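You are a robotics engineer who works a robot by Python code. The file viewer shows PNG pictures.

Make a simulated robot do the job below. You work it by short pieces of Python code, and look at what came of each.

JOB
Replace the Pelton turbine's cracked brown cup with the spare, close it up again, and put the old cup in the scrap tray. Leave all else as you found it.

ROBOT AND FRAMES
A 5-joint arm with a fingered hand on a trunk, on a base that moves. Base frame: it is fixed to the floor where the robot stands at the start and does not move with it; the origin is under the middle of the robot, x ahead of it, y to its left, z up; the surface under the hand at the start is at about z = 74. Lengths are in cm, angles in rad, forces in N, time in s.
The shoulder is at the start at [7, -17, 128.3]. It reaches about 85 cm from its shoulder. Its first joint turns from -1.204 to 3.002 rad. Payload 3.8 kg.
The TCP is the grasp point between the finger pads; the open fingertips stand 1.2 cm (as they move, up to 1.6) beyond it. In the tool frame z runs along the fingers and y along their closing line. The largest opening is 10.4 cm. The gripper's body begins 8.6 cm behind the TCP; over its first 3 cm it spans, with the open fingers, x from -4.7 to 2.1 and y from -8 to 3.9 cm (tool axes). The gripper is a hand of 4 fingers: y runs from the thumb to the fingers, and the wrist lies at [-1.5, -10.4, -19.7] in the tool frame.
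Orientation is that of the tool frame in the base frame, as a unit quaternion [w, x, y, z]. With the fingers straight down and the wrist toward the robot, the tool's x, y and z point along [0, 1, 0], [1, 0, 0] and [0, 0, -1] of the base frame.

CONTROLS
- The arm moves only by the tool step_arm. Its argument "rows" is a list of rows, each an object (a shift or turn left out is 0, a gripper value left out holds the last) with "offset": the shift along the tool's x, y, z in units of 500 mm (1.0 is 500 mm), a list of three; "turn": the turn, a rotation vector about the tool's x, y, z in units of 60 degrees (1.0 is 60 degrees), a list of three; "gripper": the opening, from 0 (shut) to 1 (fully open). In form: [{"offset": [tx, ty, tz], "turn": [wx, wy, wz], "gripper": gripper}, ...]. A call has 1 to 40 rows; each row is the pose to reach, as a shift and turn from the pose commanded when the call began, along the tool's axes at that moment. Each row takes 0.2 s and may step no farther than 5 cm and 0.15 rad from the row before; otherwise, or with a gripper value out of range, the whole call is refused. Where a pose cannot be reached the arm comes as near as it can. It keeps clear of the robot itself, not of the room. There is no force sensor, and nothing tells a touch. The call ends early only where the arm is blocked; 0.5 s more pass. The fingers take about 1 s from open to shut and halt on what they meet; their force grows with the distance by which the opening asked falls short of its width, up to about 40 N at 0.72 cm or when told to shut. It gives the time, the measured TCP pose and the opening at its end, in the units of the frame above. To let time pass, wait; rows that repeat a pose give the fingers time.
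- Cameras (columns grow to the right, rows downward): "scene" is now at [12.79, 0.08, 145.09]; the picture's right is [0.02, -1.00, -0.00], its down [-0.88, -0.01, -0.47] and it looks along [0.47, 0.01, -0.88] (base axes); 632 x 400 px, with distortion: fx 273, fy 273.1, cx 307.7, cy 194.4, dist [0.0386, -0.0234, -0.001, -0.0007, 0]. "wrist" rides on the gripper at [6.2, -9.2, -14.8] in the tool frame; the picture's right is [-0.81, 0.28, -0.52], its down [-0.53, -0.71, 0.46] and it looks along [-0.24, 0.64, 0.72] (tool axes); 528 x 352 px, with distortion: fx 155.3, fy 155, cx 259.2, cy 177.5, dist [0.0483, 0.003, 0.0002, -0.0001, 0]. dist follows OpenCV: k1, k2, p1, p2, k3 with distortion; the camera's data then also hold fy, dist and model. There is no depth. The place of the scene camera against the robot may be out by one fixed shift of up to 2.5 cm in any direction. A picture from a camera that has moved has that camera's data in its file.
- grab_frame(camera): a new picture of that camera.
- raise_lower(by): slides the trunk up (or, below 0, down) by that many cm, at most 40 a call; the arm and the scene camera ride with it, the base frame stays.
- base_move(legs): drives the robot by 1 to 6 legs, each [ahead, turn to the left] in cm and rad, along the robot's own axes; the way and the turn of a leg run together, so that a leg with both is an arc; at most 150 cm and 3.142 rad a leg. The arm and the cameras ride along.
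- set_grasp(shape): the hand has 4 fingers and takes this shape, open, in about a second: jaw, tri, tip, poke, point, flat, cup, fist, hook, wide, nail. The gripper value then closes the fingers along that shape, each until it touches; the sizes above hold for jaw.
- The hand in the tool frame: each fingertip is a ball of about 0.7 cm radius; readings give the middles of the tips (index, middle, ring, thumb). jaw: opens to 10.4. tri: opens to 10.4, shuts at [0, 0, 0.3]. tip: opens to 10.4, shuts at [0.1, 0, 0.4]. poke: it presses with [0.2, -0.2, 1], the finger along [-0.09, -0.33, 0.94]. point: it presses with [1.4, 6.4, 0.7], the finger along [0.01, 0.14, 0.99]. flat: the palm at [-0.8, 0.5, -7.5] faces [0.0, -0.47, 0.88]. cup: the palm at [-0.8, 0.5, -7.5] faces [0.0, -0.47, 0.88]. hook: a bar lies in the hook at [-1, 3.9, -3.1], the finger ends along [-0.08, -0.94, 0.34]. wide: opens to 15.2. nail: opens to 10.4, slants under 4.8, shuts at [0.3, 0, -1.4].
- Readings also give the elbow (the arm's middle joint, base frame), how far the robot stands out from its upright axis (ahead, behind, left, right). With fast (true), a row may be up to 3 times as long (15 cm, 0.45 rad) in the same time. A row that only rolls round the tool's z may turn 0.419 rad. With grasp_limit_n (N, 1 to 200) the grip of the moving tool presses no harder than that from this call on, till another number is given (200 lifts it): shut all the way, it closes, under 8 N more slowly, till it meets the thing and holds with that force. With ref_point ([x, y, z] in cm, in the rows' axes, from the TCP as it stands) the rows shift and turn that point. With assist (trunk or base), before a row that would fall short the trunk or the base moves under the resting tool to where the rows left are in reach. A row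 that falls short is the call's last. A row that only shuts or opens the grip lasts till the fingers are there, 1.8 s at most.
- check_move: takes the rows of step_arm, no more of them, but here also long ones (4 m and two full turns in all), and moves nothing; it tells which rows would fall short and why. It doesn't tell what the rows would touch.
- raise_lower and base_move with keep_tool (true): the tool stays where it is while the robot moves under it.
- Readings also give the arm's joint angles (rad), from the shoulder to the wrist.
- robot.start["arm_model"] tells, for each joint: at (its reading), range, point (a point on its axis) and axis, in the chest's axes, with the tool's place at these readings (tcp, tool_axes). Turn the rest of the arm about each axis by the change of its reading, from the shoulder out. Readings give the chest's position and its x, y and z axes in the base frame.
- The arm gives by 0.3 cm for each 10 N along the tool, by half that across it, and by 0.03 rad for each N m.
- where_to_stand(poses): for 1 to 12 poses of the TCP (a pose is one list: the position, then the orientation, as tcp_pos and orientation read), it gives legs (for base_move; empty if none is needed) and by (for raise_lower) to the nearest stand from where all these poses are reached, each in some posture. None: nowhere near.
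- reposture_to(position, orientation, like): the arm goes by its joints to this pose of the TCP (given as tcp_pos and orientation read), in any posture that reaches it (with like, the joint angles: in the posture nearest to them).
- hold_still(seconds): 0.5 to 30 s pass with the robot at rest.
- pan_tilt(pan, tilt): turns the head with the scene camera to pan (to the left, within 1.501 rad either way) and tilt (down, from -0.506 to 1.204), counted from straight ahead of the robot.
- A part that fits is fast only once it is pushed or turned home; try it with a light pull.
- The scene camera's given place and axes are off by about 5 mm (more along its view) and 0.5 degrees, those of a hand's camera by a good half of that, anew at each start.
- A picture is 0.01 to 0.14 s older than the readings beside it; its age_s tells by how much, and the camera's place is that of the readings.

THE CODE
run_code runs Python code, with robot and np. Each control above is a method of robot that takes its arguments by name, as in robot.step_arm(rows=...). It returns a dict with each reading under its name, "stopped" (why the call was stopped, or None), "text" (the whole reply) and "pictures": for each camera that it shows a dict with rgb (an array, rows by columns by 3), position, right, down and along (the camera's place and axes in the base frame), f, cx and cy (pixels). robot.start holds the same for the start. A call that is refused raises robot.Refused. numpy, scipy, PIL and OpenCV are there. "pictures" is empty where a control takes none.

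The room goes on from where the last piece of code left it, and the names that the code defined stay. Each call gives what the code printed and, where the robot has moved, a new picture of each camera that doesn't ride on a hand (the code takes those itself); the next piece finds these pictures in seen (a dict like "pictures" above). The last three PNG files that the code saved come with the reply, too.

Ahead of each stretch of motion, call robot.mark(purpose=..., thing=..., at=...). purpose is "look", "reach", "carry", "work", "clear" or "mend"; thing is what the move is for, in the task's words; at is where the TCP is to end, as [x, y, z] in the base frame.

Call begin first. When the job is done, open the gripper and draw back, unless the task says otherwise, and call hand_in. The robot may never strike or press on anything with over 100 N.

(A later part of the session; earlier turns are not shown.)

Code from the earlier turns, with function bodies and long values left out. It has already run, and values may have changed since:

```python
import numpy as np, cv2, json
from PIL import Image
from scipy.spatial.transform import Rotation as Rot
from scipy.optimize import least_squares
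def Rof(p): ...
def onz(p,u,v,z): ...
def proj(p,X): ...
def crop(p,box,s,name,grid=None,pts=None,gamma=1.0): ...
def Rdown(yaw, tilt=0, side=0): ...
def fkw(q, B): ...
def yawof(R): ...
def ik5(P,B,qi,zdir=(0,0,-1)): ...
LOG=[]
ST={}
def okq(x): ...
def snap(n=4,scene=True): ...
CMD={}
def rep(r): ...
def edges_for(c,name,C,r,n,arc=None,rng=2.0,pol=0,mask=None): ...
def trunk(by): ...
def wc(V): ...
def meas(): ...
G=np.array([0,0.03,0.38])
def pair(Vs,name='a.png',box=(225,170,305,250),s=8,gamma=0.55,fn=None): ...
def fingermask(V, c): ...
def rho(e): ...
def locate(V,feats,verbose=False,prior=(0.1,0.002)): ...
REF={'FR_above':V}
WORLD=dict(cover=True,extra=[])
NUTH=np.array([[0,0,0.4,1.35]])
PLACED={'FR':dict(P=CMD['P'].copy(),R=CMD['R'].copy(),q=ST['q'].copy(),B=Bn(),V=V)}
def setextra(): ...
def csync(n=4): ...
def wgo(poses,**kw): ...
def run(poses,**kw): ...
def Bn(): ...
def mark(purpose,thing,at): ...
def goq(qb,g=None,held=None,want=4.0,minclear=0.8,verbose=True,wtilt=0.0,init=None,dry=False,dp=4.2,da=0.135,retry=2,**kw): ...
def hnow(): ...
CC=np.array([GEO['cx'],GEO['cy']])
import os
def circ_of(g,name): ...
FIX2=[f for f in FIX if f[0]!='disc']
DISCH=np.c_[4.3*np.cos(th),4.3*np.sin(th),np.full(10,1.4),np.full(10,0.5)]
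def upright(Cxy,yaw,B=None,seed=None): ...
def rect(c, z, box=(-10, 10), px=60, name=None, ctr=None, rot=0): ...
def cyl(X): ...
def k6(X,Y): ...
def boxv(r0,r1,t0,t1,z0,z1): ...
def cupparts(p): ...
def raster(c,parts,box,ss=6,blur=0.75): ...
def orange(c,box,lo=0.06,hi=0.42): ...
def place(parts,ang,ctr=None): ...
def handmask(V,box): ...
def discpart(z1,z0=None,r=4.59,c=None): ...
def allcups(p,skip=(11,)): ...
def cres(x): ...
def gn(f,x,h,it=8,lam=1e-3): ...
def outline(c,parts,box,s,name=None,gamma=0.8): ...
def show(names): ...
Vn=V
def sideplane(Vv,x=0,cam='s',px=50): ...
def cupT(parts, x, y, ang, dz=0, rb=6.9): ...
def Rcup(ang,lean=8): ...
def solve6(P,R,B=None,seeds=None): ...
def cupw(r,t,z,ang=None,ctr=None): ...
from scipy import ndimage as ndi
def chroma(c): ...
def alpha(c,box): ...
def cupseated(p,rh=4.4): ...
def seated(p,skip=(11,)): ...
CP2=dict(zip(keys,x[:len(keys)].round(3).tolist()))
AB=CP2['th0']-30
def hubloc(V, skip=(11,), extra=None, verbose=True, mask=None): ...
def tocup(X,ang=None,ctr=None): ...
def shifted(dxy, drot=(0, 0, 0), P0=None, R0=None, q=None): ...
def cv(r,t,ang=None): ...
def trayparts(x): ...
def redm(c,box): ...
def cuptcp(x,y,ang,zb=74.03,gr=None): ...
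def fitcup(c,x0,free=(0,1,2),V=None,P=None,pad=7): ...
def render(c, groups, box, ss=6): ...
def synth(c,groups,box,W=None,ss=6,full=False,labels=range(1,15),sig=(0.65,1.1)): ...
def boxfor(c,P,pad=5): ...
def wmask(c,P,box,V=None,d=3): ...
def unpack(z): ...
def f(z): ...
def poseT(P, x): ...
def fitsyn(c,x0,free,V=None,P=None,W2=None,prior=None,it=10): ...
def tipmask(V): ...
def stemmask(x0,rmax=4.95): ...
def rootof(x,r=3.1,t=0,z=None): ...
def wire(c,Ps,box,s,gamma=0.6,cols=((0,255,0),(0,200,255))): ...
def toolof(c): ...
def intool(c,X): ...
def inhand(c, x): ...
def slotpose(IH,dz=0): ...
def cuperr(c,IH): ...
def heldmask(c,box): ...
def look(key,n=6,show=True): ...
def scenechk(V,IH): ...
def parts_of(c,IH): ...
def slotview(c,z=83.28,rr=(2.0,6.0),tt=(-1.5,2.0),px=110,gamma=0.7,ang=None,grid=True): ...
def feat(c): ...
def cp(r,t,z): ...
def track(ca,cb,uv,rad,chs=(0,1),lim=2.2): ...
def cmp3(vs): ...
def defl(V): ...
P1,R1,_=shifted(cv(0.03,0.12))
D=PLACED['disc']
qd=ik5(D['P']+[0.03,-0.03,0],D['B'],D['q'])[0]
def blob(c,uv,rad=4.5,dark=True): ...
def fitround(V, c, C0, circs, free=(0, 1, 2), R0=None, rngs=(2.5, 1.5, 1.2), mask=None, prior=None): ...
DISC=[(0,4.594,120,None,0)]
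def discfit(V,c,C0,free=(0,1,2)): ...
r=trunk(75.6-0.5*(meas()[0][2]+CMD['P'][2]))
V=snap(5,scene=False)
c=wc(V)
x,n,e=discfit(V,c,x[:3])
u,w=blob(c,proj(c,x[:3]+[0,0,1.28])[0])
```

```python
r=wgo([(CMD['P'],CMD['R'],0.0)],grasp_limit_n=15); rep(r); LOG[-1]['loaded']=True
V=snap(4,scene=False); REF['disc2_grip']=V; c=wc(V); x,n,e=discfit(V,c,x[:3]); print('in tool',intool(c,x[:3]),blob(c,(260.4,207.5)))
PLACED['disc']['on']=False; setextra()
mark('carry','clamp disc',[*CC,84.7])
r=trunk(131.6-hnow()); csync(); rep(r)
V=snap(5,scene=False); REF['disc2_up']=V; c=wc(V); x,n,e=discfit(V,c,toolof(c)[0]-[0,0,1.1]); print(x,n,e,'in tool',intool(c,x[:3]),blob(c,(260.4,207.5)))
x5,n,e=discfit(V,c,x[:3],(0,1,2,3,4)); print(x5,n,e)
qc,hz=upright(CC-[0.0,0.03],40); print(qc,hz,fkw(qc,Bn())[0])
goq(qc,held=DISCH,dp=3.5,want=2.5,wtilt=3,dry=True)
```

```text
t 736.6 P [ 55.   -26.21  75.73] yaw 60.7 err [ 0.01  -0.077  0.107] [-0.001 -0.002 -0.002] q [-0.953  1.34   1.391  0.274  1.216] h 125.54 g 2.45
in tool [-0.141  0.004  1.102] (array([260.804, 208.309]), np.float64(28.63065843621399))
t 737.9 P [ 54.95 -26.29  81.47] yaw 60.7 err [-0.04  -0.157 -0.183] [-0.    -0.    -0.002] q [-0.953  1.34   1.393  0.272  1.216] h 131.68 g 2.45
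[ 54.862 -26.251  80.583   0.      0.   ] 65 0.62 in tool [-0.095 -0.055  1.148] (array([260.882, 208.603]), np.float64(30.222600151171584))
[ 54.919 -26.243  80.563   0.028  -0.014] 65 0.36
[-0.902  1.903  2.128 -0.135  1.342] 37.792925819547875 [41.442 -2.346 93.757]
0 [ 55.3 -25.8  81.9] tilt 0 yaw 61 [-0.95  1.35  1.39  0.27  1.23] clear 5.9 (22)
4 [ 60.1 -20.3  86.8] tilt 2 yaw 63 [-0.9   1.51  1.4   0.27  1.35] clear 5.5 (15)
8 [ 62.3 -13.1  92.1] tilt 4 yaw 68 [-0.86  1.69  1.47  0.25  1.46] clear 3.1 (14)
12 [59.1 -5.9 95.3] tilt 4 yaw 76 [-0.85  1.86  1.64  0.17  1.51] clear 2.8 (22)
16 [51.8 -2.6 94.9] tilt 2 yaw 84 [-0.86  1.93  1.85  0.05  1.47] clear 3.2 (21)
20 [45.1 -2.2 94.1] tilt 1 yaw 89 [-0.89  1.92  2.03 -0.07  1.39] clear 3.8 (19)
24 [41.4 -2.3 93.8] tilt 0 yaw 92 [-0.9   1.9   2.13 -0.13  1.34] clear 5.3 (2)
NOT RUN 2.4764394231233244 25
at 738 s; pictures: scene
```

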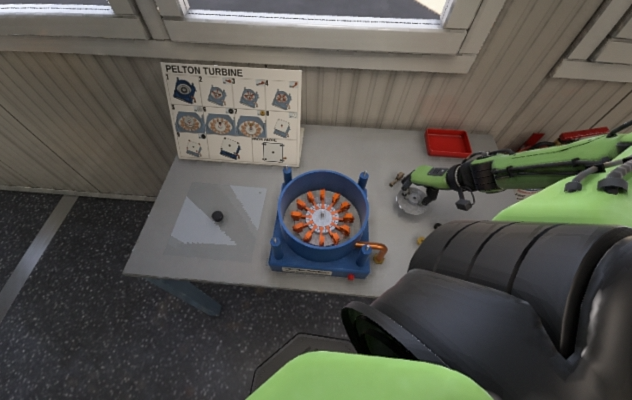

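```python
r=goq(qc,held=DISCH,dp=3.5,want=2.5,wtilt=3,verbose=False)
def discmask(c,box):
    P,R=toolof(c); X=P+np.array([[4.8*np.cos(a),4.8*np.sin(a),z] for a in np.linspace(0,6.28,30) for z in (1.0,1.5)])@R.T
    return ~ndi.binary_dilation(raster(c,[X],box,2,0)>0,iterations=2)
def disclook(key):
    V=snap(6); REF[key]=V; c=hubloc(V,skip=(),mask=discmask,verbose=False); P,R=toolof(c); c1=locate(dict(V),FIX2)
    u,w=blob(c,(260.8,208.4)); top=onz(c,*u,P[2]-1.10+1.28); x5,n,e=discfit(V,c,P-[0,0,1.1],(0,1,2,3,4))
    print(key,'TCP',P,'by housing',toolof(c1)[0],'cmd',CMD['P'],'\n hole px',u.round(2),'hole-CC',(top[:2]-CC).round(3),'rim fit',(x5-np.r_[CC,0,0,0]).round(3),n,e,'tool tilt',R[:2,2].round(3)); return V,c,top
V,c,top=disclook('disc2_hover')
outline(c,seated(CP2,skip=()),(150,165,290,305),7,'a.png')
```

```text
t 743.1 P [41.4  -2.48 93.72] yaw 91.9 err [-0.042 -0.134 -0.037] [ 0.    -0.002  0.001] q [-0.902  1.904  2.131 -0.14   1.34 ] h 131.65 g 2.45
disc2_hover TCP [41.498 -2.357 93.718] by housing [41.45  -2.435 93.713] cmd [41.442 -2.346 93.757] 
 hole px [260.62 208.  ] hole-CC [ 0.103 -0.124] rim fit [ 0.107 -0.112 92.669 -0.029  0.018] 54 0.37 tool tilt [ 0.002 -0.002]
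at 743 s; pictures: scene, a.png
```

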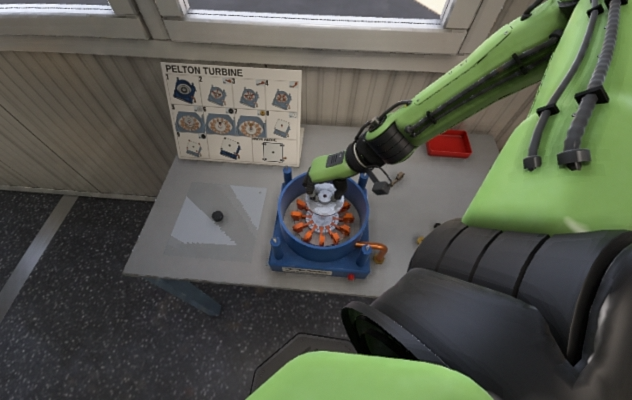

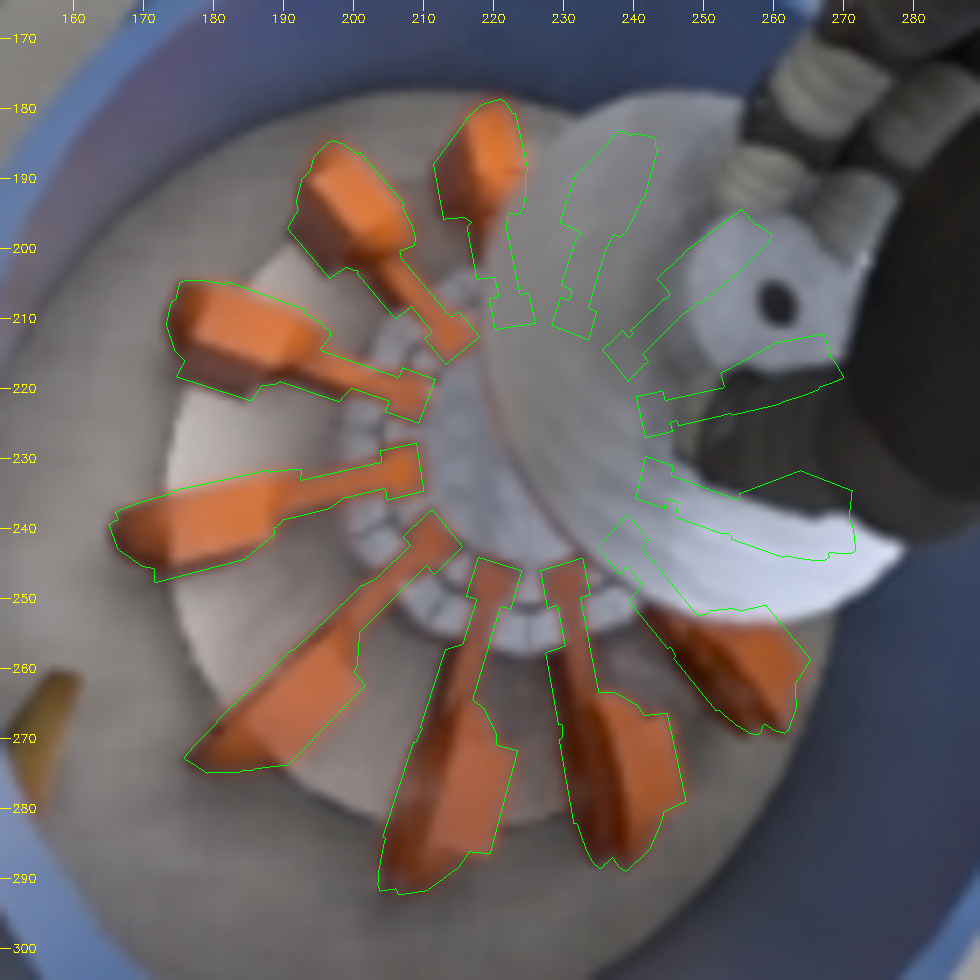

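```python
def discmask0(c,box):
    X=np.array([[CC[0]+4.8*np.cos(a),CC[1]+4.8*np.sin(a),z] for a in np.linspace(0,6.28,30) for z in (83.2,83.6)])
    return ~ndi.binary_dilation(raster(c,[X],box,2,0)>0,iterations=2)
for k in ('disc_before','disc_grip','spacer_above'):
    Vv=REF[k]; c_=hubloc(Vv,mask=discmask0,verbose=False); x5,n,e=discfit(Vv,c_,[*CC,83.5],(0,1,2,3,4)); x3,n,e3=discfit(Vv,c_,[*CC,83.5]); print(k,toolof(c_)[0],(x5-np.r_[CC,0,0,0]).round(3),(x3[:3]-np.r_[CC,0]).round(3),n,e,e3)
T=[]
def cyl(C,r,z0,z1): return np.array([[C[0]+r*np.cos(a),C[1]+r*np.sin(a),z] for a in np.linspace(0,6.283,33) for z in (z0,z1)])
for k in ('cups_done','cup_low','cup_before','ins12'):
    c_=REF[k]['c']; u=proj(c_,[*CC,85.5])[0]; x_,y_=int(u[0]),int(u[1]); bb=(x_-17,y_-17,x_+17,y_+17)
    crop(c_,bb,11,'_t.png',10,pts=proj(c_,cyl(CC,0.39,83.28,87.2)[::3]),gamma=0.9); T.append(np.array(Image.open('_t.png')))
T2=[]
for k in ('cups_done','cup_low','cup_before','ins12'):
    c_=REF[k]['c']; T2.append(rect(c_,87.2,(-1.7,1.7),110)[:374,:374])
os.remove('_t.png'); Image.fromarray(np.vstack([np.hstack(T),np.hstack(T2)])).save('a.png')
```

```text
disc_before [41.551 -2.271 84.879] [-0.    -0.057 83.93   0.008 -0.088] [ 0.019  0.022 83.58 ] 55 0.64 0.67
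disc_grip [41.489 -2.333 84.725] [ 0.018 -0.03  83.764  0.022 -0.074] [ 0.018 -0.016 83.565] 65 0.52 0.61
spacer_above [41.49  -2.466 92.705] [ 0.032  0.01  83.579  0.    -0.005] [ 0.032  0.006 83.585] 100 0.19 0.21
at 743 s; pictures: a.png
```

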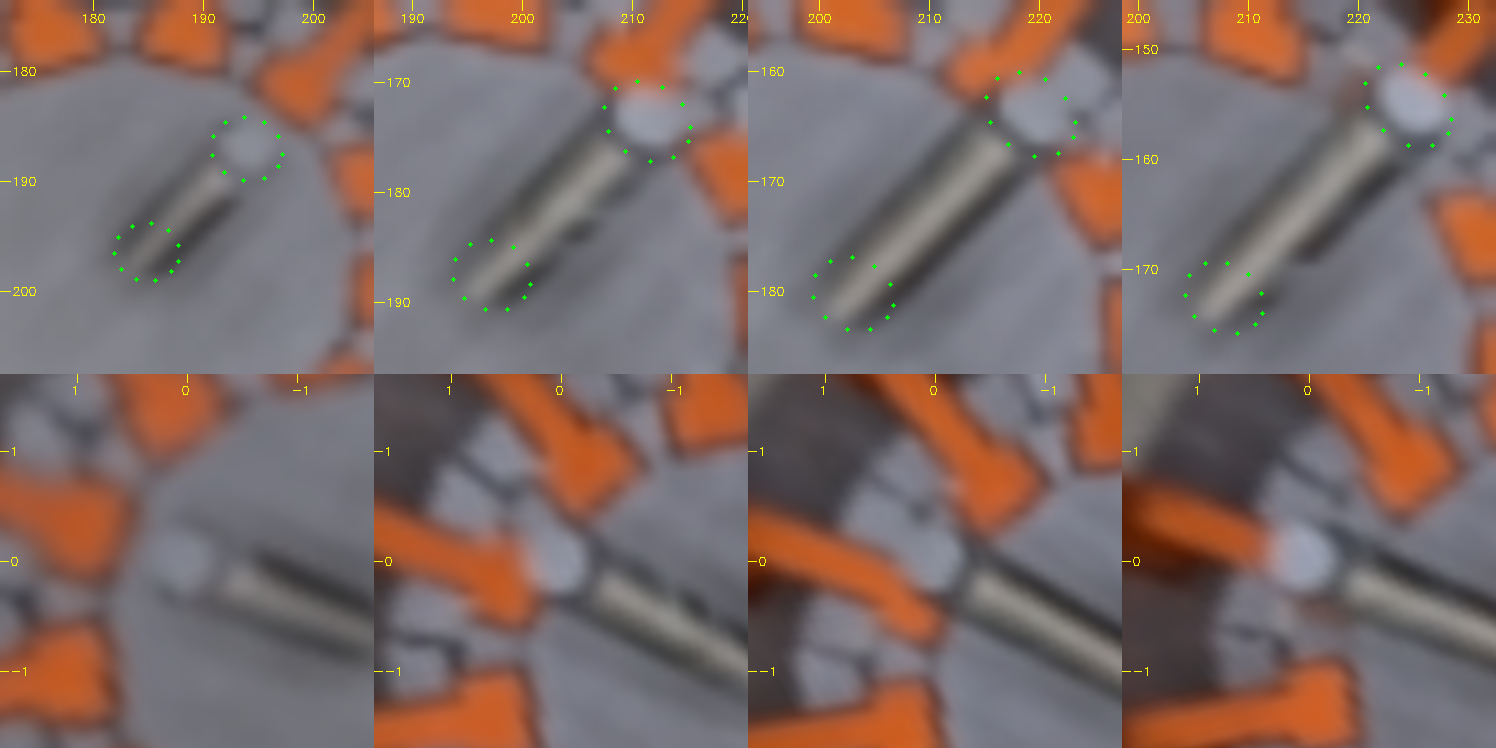

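```python
r=trunk(89.2-toolof(c)[0][2]); csync(); rep(r)
V,c,top=disclook('disc2_low')
d=CC+[0.02,0.01]-top[:2]
if np.linalg.norm(d)>0.05:
    P1,R1,_=shifted(d); print('dz',P1[2]-CMD['P'][2]); r=run([(P1,R1)]); rep(r); V,c,top=disclook('disc2_low2')
```

```text
t 744.1 P [41.46 -2.33 89.15] yaw 91.9 err [ 0.018  0.016 -0.089] [0.    0.    0.001] q [-0.902  1.906  2.129 -0.138  1.344] h 126.99 g 2.38
disc2_low TCP [41.525 -2.332 89.175] by housing [41.47  -2.408 89.125] cmd [41.436 -2.352 89.276] 
 hole px [260.83 208.19] hole-CC [ 0.163 -0.104] rim fit [ 0.161 -0.068 88.257  0.033 -0.096] 64 0.58 tool tilt [ 0.003 -0.002]
dz 0.1210462047621661
t 744.4 P [41.34 -2.34 89.33] yaw 91.9 err [ 0.047 -0.102 -0.067] [0.001 0.    0.001] q [-0.901  1.908  2.135 -0.143  1.346] h 127.08 g 2.38
disc2_low2 TCP [41.42  -2.245 89.338] by housing [41.362 -2.334 89.297] cmd [41.293 -2.238 89.397] 
 hole px [260.84 208.18] hole-CC [ 0.059 -0.017] rim fit [ 0.051  0.003 88.411  0.015 -0.08 ] 62 0.61 tool tilt [ 0.003 -0.002]
at 744 s; pictures: scene
```

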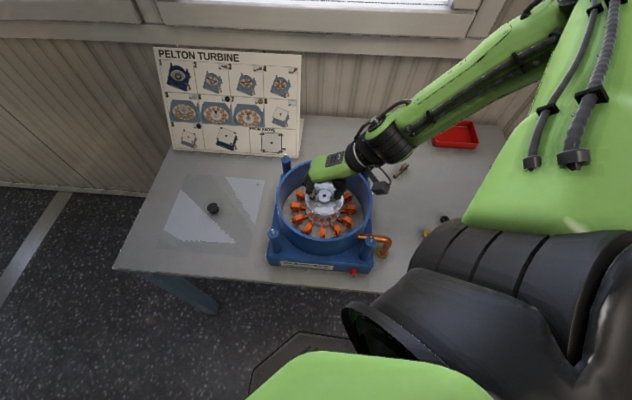

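```python
r=trunk(-1.2); csync(); rep(r)
V,c,top=disclook('disc2_in')
pair([REF['disc2_low2'],V],'a.png',box=(210,170,290,260),s=8,gamma=0.7)
```

```text
t 745.1 P [41.38 -2.27 88.03] yaw 91.8 err [ 0.087 -0.032 -0.167] [-0.001 -0.002 -0.001] q [-0.901  1.911  2.135 -0.141  1.349] h 125.68 g 2.37
disc2_in TCP [41.443 -2.187 88.137] by housing [41.383 -2.277 88.072] cmd [41.347 -2.247 88.156] 
 hole px [260.84 208.18] hole-CC [0.083 0.042] rim fit [ 0.091  0.09  87.165  0.04  -0.089] 64 0.71 tool tilt [ 0.002 -0.002]
at 745 s; pictures: scene, a.png
```

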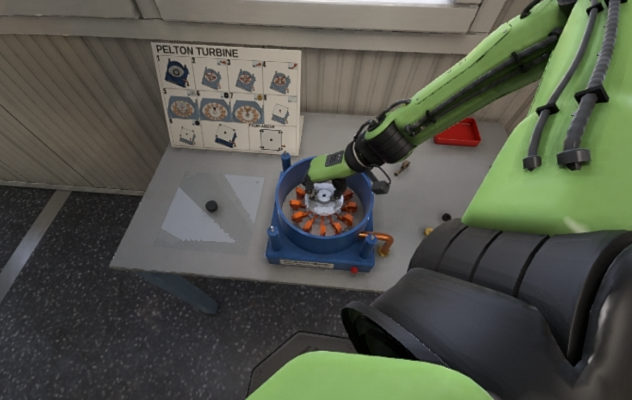

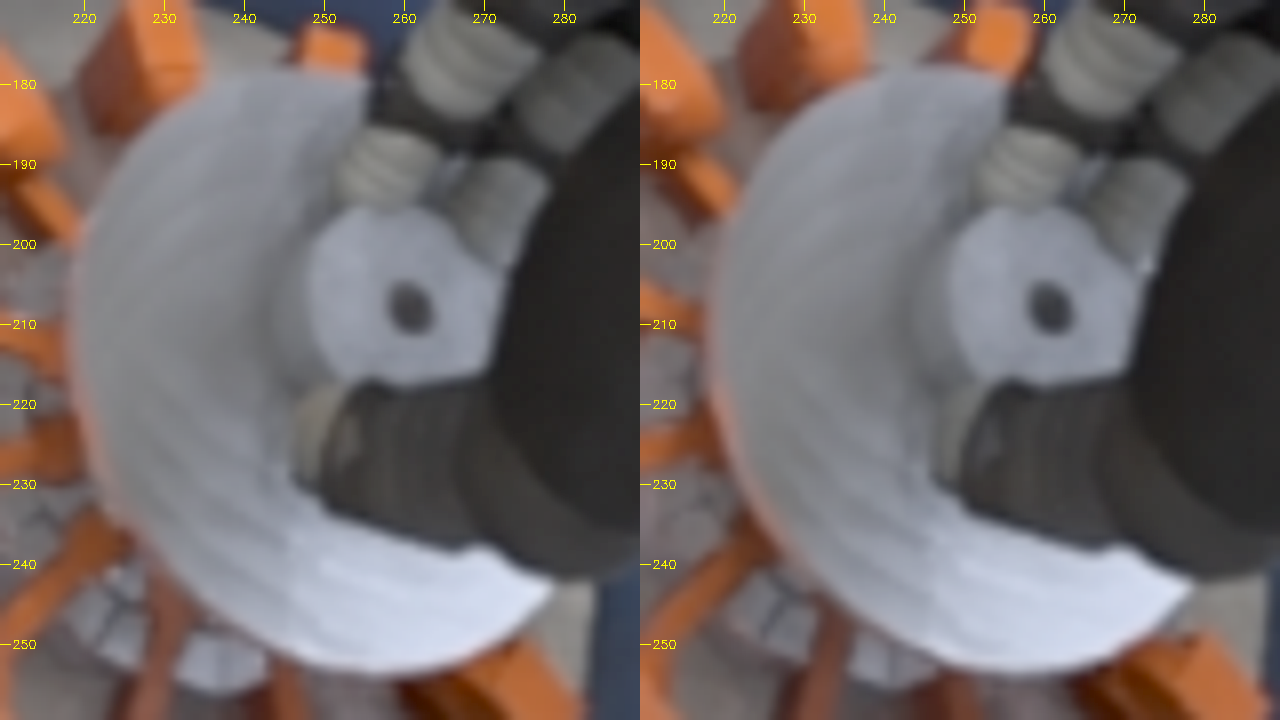

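```python
r=trunk(84.55-toolof(c)[0][2]); csync(); rep(r)
V,c,top=disclook('disc2_seat'); print(discfit(V,c,[*CC,83.5]))
pair([REF['disc_grip'],V],'a.png',box=(210,170,290,260),s=8,gamma=0.7)
```

```text
t 746.2 P [41.24 -2.33 84.64] yaw 91.9 err [-0.107 -0.083  0.071] [0.    0.    0.001] q [-0.901  1.906  2.135 -0.141  1.346] h 122.24 g 2.14
disc2_seat TCP [41.363 -2.226 84.707] by housing [41.308 -2.313 84.593] cmd [41.374 -2.249 84.579] 
 hole px [261.32 207.55] hole-CC [0.032 0.109] rim fit [ 0.062  0.053 83.909  0.029 -0.104] 61 0.58 tool tilt [0.003 0.002]
(array([41.526, -2.205, 83.635,  0.   ,  0.   ]), 62, np.float64(0.62))
at 746 s; pictures: scene, a.png
```

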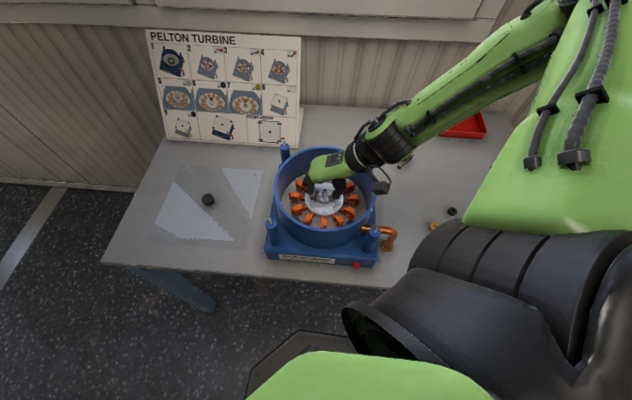

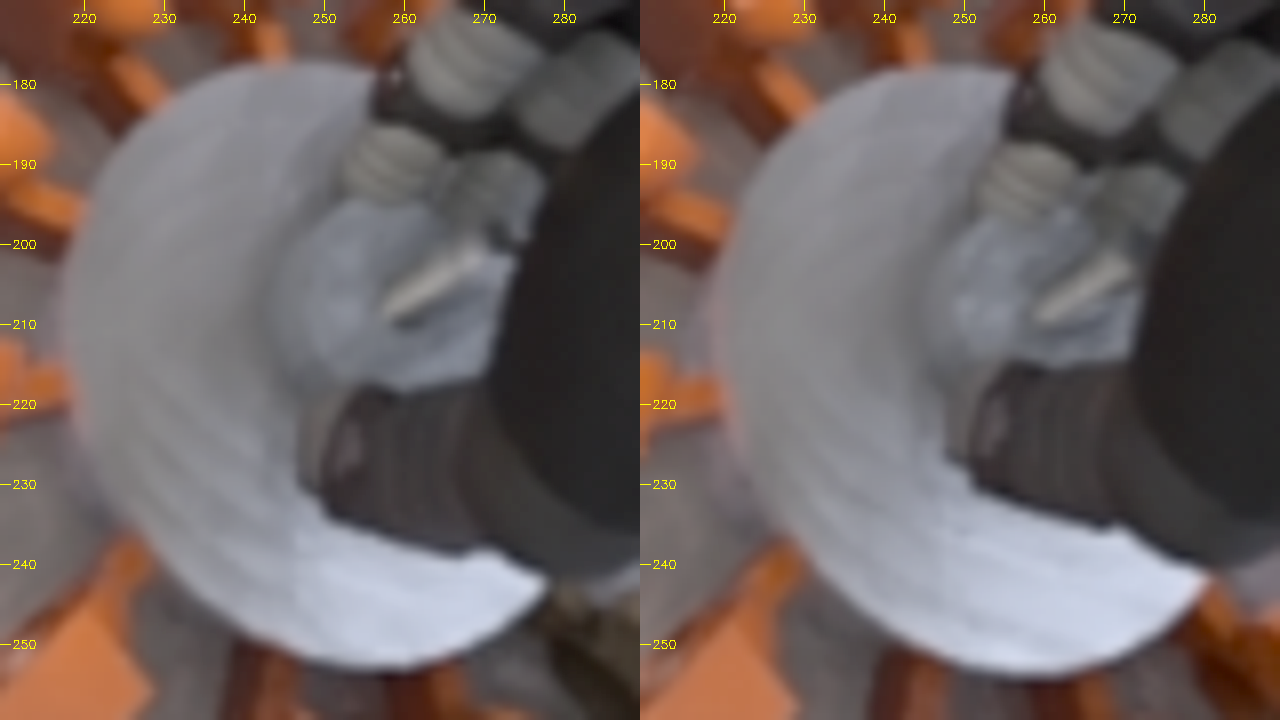

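```python
mark('clear','clamp disc',CMD['P']+[0,0,8.4])
r=wgo([(CMD['P'],CMD['R'],0.46)]); rep(r)
r=trunk(130.6-hnow()); csync(); rep(r)
V=snap(6); REF['disc2_done']=V; c=hubloc(V,skip=(),mask=discmask0,verbose=False); print(toolof(c)[0],discfit(V,c,[*CC,83.5],(0,1,2,3,4)),discfit(V,c,[*CC,83.5]))
pair([REF['spacer_above'],V],'a.png',box=(175,180,275,275),s=8,gamma=0.7)
def yawscan(C,z,B=None,yaws=range(-30,121,10)):
    B=Bn() if B is None else B
    for yw in yaws:
        Rw=Rdown(np.radians(yw)); S=[s for s in solve6(np.r_[C[:2],z],Rw,B) if okq(s)]
        if S: print('  yaw',yw,[s.round(2).tolist() for s in S])
for k in ('spacer','brass'): print(k); yawscan(PLACED[k]['C'],75.25)
```

```text
t 747.7 P [41.29 -2.26 84.64] yaw 91.8 err [-0.084 -0.011  0.061] [ 0.    -0.002 -0.001] q [-0.901  1.909  2.135 -0.143  1.347] h 122.25 g 4.89
t 749.2 P [41.47 -2.29 92.84] yaw 91.8 err [ 0.096 -0.041 -0.064] [ 0.     0.    -0.001] q [-0.902  1.908  2.133 -0.143  1.346] h 130.74 g 4.84
[41.442 -2.281 92.789] (array([41.536, -2.221, 83.545,  0.002, -0.015]), 100, np.float64(0.2)) (array([41.53 , -2.235, 83.583,  0.   ,  0.   ]), 100, np.float64(0.25))
spacer
  yaw -30 [[-0.57, 0.76, 1.29, -0.77, 1.84, 138.02]]
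  yaw -20 [[-0.73, 0.88, 1.44, -0.7, 1.87, 134.58]]
  yaw 0 [[-0.18, 0.58, 0.43, 0.11, 1.12, 147.2]]
  yaw 10 [[-0.58, 0.76, 1.04, -0.09, 1.28, 140.04]]
  yaw 20 [[-0.71, 0.87, 1.16, -0.02, 1.28, 136.66]]
  yaw 30 [[-0.79, 0.95, 1.19, 0.1, 1.24, 134.42]]
  yaw 40 [[-0.86, 1.02, 1.19, 0.23, 1.18, 132.46]]
  yaw 50 [[-0.92, 1.09, 1.19, 0.36, 1.12, 130.58]]
  yaw 60 [[-0.97, 1.16, 1.17, 0.49, 1.05, 128.73]]
  yaw 70 [[-1.02, 1.23, 1.15, 0.62, 0.97, 126.9]]
  yaw 80 [[-1.07, 1.3, 1.13, 0.74, 0.89, 125.11]]
  yaw 90 [[-1.12, 1.37, 1.1, 0.86, 0.8, 123.41]]
brass
  yaw -30 [[-0.84, 0.91, 1.84, -1.13, 2.09, 130.16]]
  yaw 20 [[-0.42, 0.55, 0.82, 0.09, 0.91, 147.04]]
  yaw 30 [[-0.7, 0.73, 1.24, -0.01, 1.01, 139.78]]
  yaw 40 [[-0.83, 0.86, 1.36, 0.05, 1.02, 136.09]]
  yaw 50 [[-0.91, 0.96, 1.4, 0.15, 0.99, 133.62]]
  yaw 60 [[-0.98, 1.05, 1.41, 0.26, 0.94, 131.65]]
  yaw 70 [[-1.04, 1.14, 1.41, 0.37, 0.88, 129.92]]
  yaw 80 [[-1.09, 1.23, 1.4, 0.48, 0.81, 128.35]]
at 749 s; pictures: scene, a.png
```

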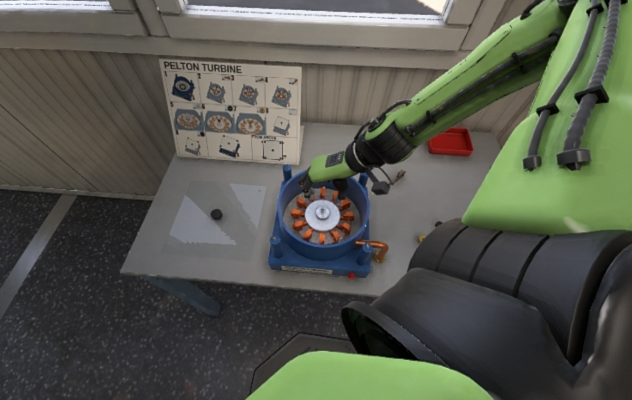

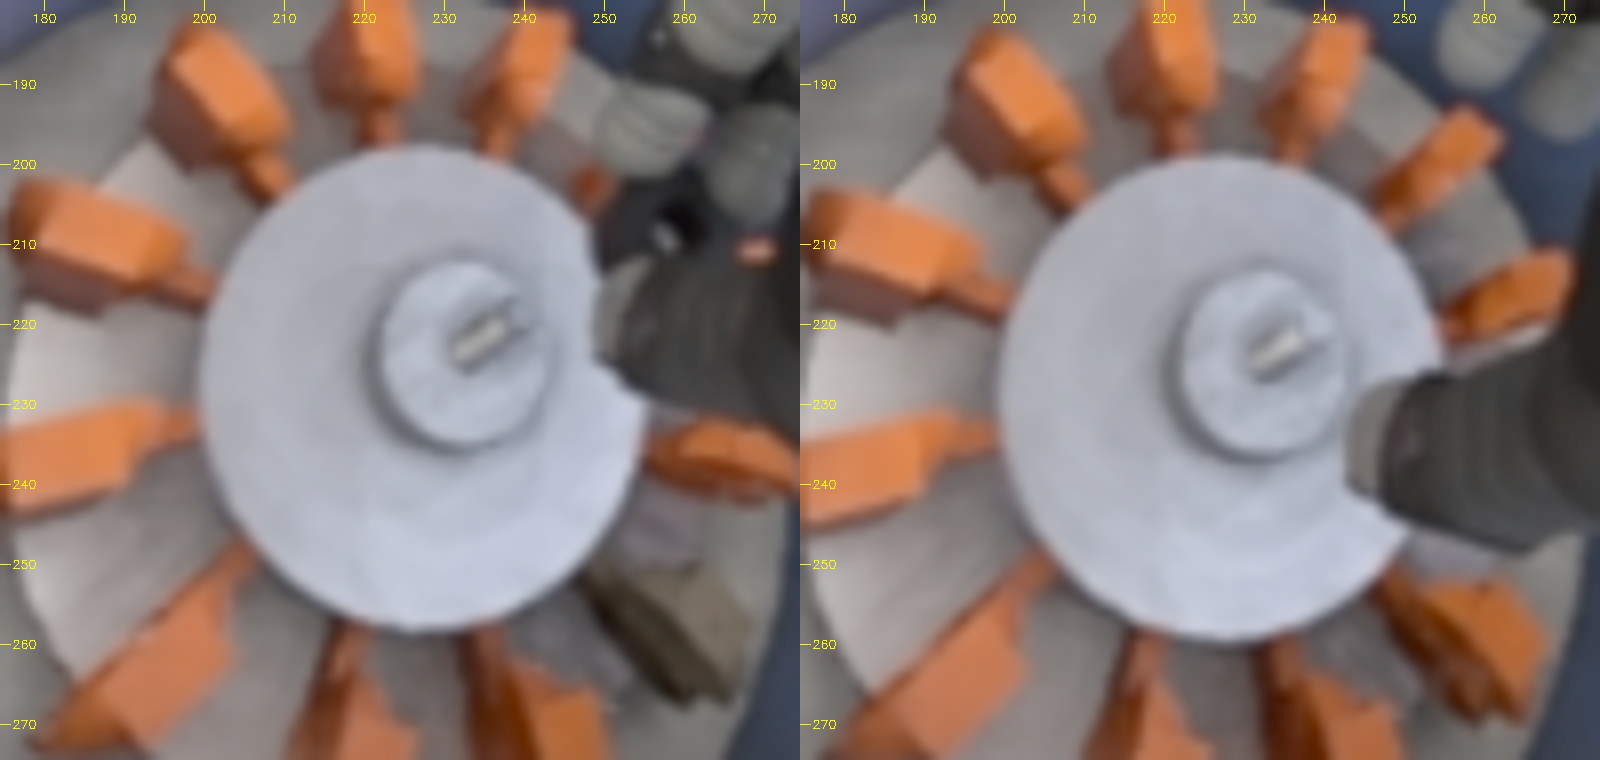

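```python
def gotopart(key,yaw,z,g,thing,want=3.0,dry=False):
    C=PLACED[key]['C']; Rw=Rdown(np.radians(yaw)); Pw=np.r_[C[:2],z]-np.r_[(Rw@G)[:2],0]
    x=[s for s in solve6(Pw,Rw) if okq(s)][0]; print('grasp',Pw,x,'hover',hnow()-x[5])
    if not dry: mark('reach',thing,Pw)
    return goq(x[:5],g=g,dp=3.5,want=want,dry=dry),x
Bh=np.degrees(Bn()[2])
WORLD['zc']=87.3
r,x=gotopart('spacer',Bh+63,75.25,0.42,'black spacer')
V=snap(5); REF['spacer2_above']=V; c=wc(V)
SPC=[(0,1.09,48,'far',1),(-1.0,1.09,48,'near',1)]
xs_,n,e=fitround(V,c,PLACED['spacer']['C'],SPC,(0,1)); print(xs_,n,e,'in tool',intool(c,xs_[:3]),toolof(c)[0])
crop(c,(225,180,285,240),14,'a.png',10,pts=proj(c,np.vstack([cyl(xs_,1.09,xs_[2]-1,xs_[2])])),gamma=0.6)
```

```text
Traceback (most recent call last):
  File "code158", line 9, in <module>
    r,x=gotopart('spacer',Bh+63,75.25,0.42,'black spacer')
        ~~~~~~~~^^^^^^^^^^^^^^^^^^^^^^^^^^^^^^^^^^^^^^^^^^
  File "code158", line 4, in gotopart
    x=[s for s in solve6(Pw,Rw) if okq(s)][0]; print('grasp',Pw,x,'hover',hnow()-x[5])
      ~~~~~~~~~~~~~~~~~~~~~~~~~~~~~~~~~~~~^^^
IndexError: list index out of range
at 749 s; pictures: none, as the robot has not moved
```

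```python
r,x=gotopart('spacer',63,75.25,0.42,'black spacer')
V=snap(5); REF['spacer2_above']=V; c=wc(V)
SPC=[(0,1.09,48,'far',1),(-1.0,1.09,48,'near',1)]
xs_,n,e=fitround(V,c,PLACED['spacer']['C'],SPC,(0,1)); print(xs_,n,e,'in tool',intool(c,xs_[:3]),toolof(c)[0])
crop(c,(225,180,285,240),14,'a.png',10,pts=proj(c,np.vstack([cyl(xs_,1.09,xs_[2]-1,xs_[2])])),gamma=0.6)
```

```text
grasp [ 51.422 -35.619  75.25 ] [ -0.982   1.181   1.163   0.534   1.023 128.187] hover 2.4827819495881727
0 [41.6 -2.3 92.8] tilt 1 yaw 93 [-0.9   1.91  2.11 -0.1   1.35] clear 4.4 (2)
4 [45.8 -5.6 93.5] tilt 14 yaw 103 [-0.95  1.96  1.72  0.55  1.36] clear 4.0 (2)
8 [ 49.3 -17.   92.6] tilt 24 yaw 101 [-1.08  1.81  1.32  1.06  1.28] clear 3.1 (4)
12 [ 50.4 -27.9  85.5] tilt 15 yaw 85 [-1.1   1.5   1.2   0.91  1.14] clear 7.9 (0)
16 [ 51.4 -35.3  78.1] tilt 1 yaw 64 [-0.99  1.2   1.17  0.56  1.03] clear 1.7 (2)
17 [ 51.4 -35.6  77.6] tilt 0 yaw 63 [-0.98  1.18  1.16  0.53  1.02] clear 1.5 (2)
t 753.3 P [ 51.44 -35.63  77.51] yaw 62.8 err [ 0.018 -0.011 -0.103] [ 0.005 -0.005 -0.003] q [-0.976  1.171  1.166  0.527  1.016] h 130.68 g 4.33
[ 51.627 -35.458  75.05    0.      0.   ] 38 0.6 in tool [-0.133  0.152  2.59 ] [ 51.423 -35.542  77.638]
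at 753 s; pictures: scene, a.png
```

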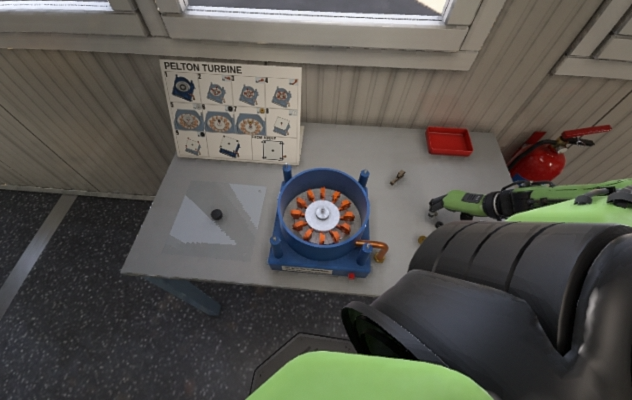

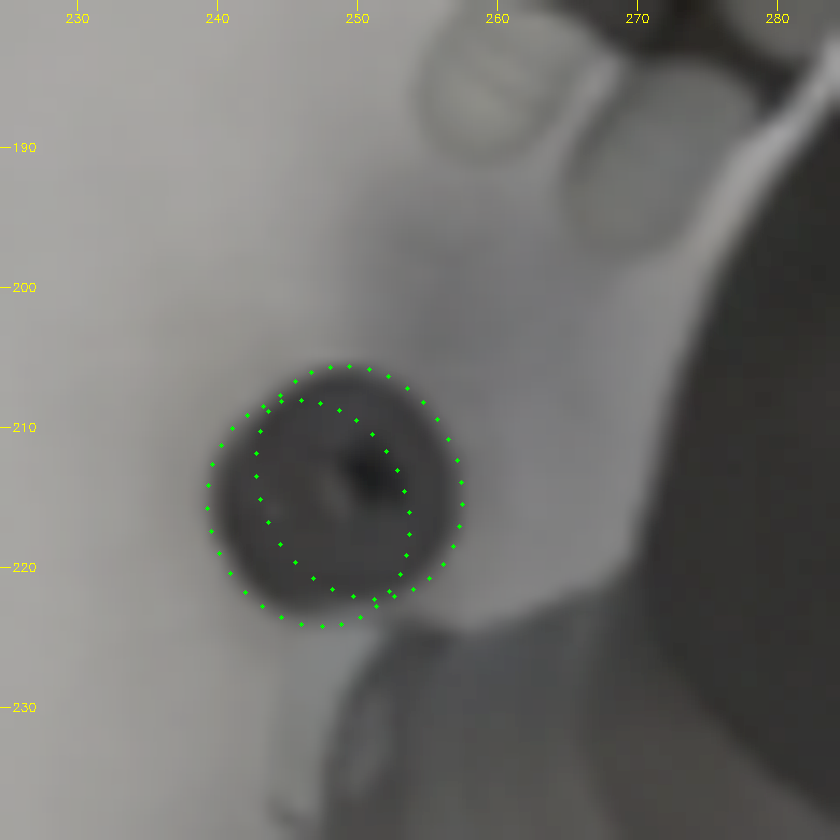

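```python
def fitsize(views,C0,r0,h0,pol=1,zt=None):
    # joint fit of a standing cylinder; each view may be shifted a little
    x=np.r_[C0,r0,h0,np.zeros(3*len(views))]
    for rng in (2.5,1.5,1.2):
        E=[]
        for i,V in enumerate(views):
            c=wc(V); m=fingermask(V,c); C=x[:3]+x[5+3*i:8+3*i]
            for s,arc_ in ((0,'far'),(1,'near')):
                e=edges_for(c,'',C-[0,0,s*x[4]],x[3],64,arc_,rng,pol,m)
                if e is not None and len(e[0]): E.append((i,c,s)+e)
        def f(y): return np.concatenate([rho(((proj(c,y[:3]+y[5+3*i:8+3*i]-[0,0,s*y[4]]+y[3]*np.c_[np.cos(th),np.sin(th),0*th])-uv)*nr).sum(1)/0.3) for i,c,s,th,uv,nr in E]+[y[5:]/0.04])
        s=least_squares(f,x); x=s.x
    return x[:5].round(3),len(s.fun),np.median(np.abs(s.fun)).round(2)
vs=[REF['spacer2_above'],PLACED['spacer']['V'],Vn,REF['disc2_above'],REF['disc2_down'],REF['disc2_up']]
print(fitsize(vs,[51.6,-35.5,75.0],1.02,0.9))
print(fitsize([REF['spacer2_above'],PLACED['brass']['V'],PLACED['spacer']['V'],Vn,REF['disc2_above'],REF['disc2_down'],REF['disc2_up']],PLACED['brass']['C'],1.23,1.1,0))
T=[]
for Vv in (Vn,REF['disc2_above']):
    c_=wc(Vv)
    for C in ([51.6,-35.5,74.6],[45.27,-30.9,75]):
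        u=proj(c_,C)[0]; x_,y_=int(u[0]),int(u[1]); crop(c_,(x_-32,y_-32,x_+32,y_+32),6,'_t.png',10,gamma=0.7); T.append(np.array(Image.open('_t.png')))
os.remove('_t.png'); Image.fromarray(np.hstack(T)).save('a.png')
pair([REF['spacer_grip'],REF['spacer_above'],PLACED['spacer']['V']],'b.png',box=(235,180,285,230),s=10,gamma=0.5)
```

```text
(array([ 51.438, -35.49 ,  75.279,   1.076,   0.883]), 342, np.float64(0.2))
(array([ 45.16 , -30.918,  75.78 ,   1.29 ,   0.817]), 374, np.float64(0.45))
at 753 s; pictures: a.png, b.png
```

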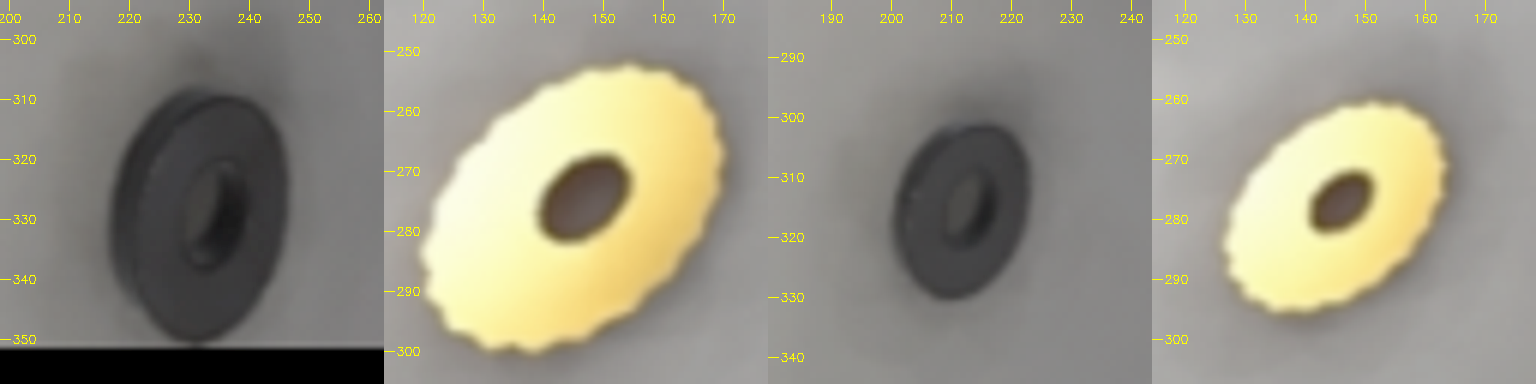

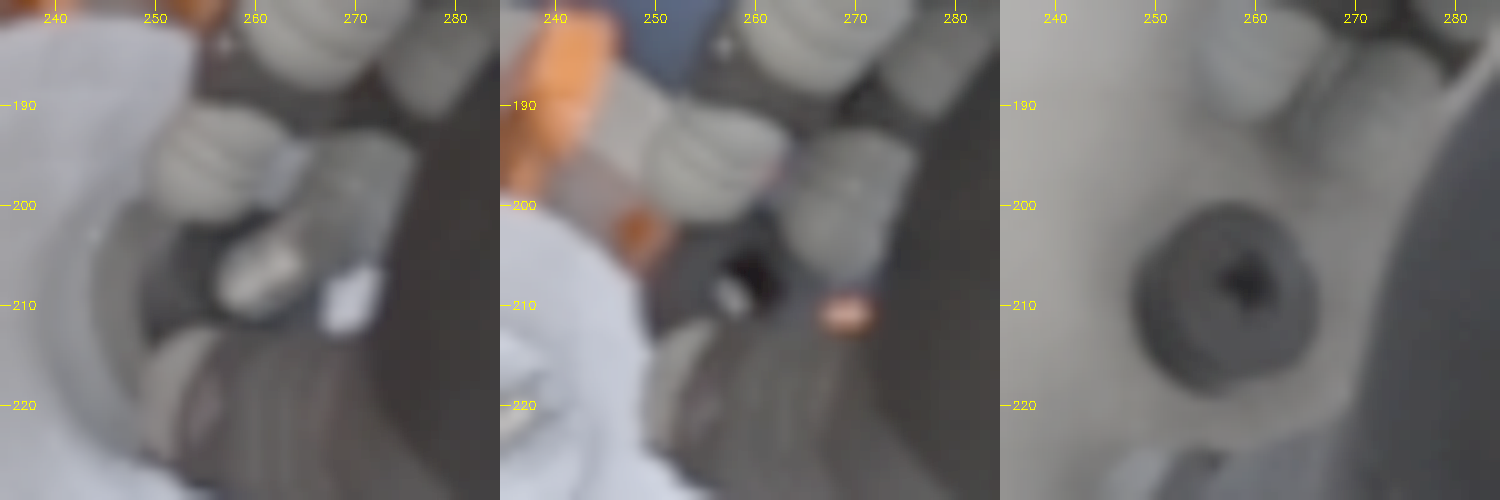

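```python
r=trunk(75.27-0.5*(toolof(c)[0][2]+CMD['P'][2])); csync(); rep(r)
V=snap(5,scene=False); REF['spacer2_down']=V; c=wc(V); SPC=[(0,1.05,48,'far',1),(-0.95,1.05,48,'near',1)]
xs_,n,e=fitround(V,c,[51.55,-35.5,75.08],SPC,(0,1)); print(xs_,n,e,'in tool',intool(c,xs_[:3]),toolof(c)[0])
r=wgo([(CMD['P'],CMD['R'],0.0)],grasp_limit_n=10); rep(r); LOG[-1]['loaded']=True; print(ST['tips'])
V2=snap(5,scene=False); REF['spacer2_grip']=V2
pair([V,V2,REF['spacer_above']],'b.png',box=(235,180,285,230),s=10,gamma=0.5)
```

```text
t 754.2 P [ 51.46 -35.59  75.12] yaw 62.9 err [ 0.038  0.029 -0.137] [ 0.002 -0.    -0.001] q [-0.981  1.178  1.164  0.534  1.021] h 128.42 g 4.34
[ 51.482 -35.472  75.08    0.      0.   ] 43 0.22 in tool [0.005 0.096 0.121] [ 51.443 -35.559  75.201]
t 755.9 P [ 51.46 -35.59  75.13] yaw 62.9 err [ 0.074  0.011 -0.072] [ 0.002  0.001 -0.   ] q [-0.981  1.178  1.164  0.534  1.021] h 128.43 g 1.45
[[ 0.88  1.22  0.39]
 [-0.91  1.23  0.39]
 [-2.51 -0.67 -5.75]
 [ 0.   -1.67  0.31]]
at 756 s; pictures: scene, b.png
```

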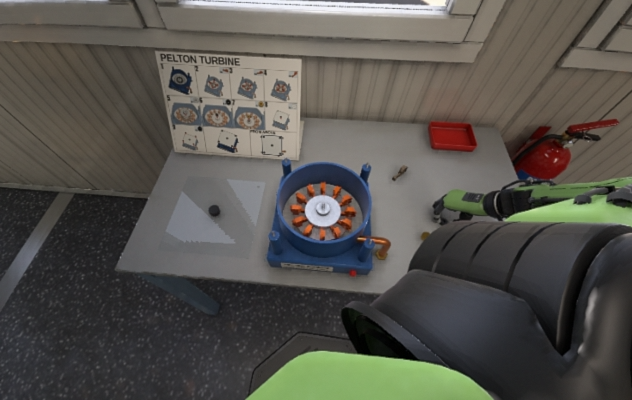

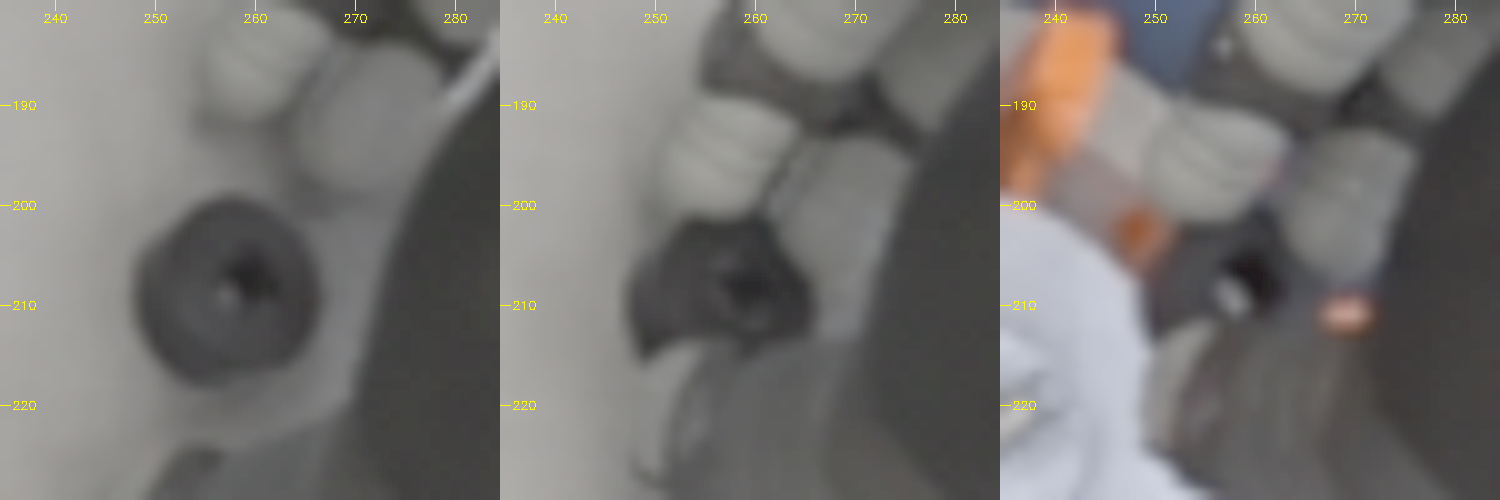

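```python
PLACED['spacer']['on']=False; setextra()
mark('carry','black spacer',[*CC,85.9])
r=trunk(2.4); csync(); rep(r)
V=snap(6,scene=False); REF['spacer2_up']=V
pair([REF['spacer2_grip'],V],'b.png',box=(240,190,275,225),s=18,gamma=0.45)
qc2,hz=upright(CC+[-0.03,0.03],40); print(qc2,hz)
r=goq(qc2,held=NUTH,dp=3.5,want=3.0,wtilt=2)
V=snap(6); REF['spacer2_hover']=V
pair([REF['spacer2_up'],V],'a.png',box=(225,190,275,235),s=14,gamma=0.45)
```

```text
t 756.9 P [ 51.4  -35.59  77.58] yaw 62.9 err [ 0.014  0.011 -0.022] [ 0.004 -0.002 -0.   ] q [-0.979  1.176  1.164  0.532  1.019] h 130.61 g 1.39
[-0.901  1.905  2.13  -0.137  1.345] 37.7293518535126
0 [ 51.4 -35.2  78. ] tilt 0 yaw 65 [-0.99  1.2   1.17  0.55  1.02] clear 2.2 (14)
4 [ 51.1 -27.4  84.3] tilt 8 yaw 89 [-1.09  1.48  1.25  0.81  1.  ] clear 8.4 (0)
8 [ 49.7 -16.5  92. ] tilt 16 yaw 110 [-1.05  1.78  1.35  1.02  1.04] clear 2.8 (1)
12 [45.4 -5.4 93.9] tilt 11 yaw 109 [-0.94  1.94  1.74  0.57  1.22] clear 4.4 (2)
16 [41.6 -2.3 92.9] tilt 1 yaw 93 [-0.9   1.91  2.11 -0.09  1.34] clear 3.8 (14)
17 [41.4 -2.3 92.9] tilt 0 yaw 92 [-0.9   1.91  2.13 -0.14  1.34] clear 3.9 (14)
t 761.0 P [41.14 -2.23 92.98] yaw 91.8 err [-0.272  0.056  0.059] [ 0.008 -0.002 -0.001] q [-0.899  1.897  2.135 -0.143  1.34 ] h 130.62 g 1.4
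at 761 s; pictures: scene, b.png, a.png
```

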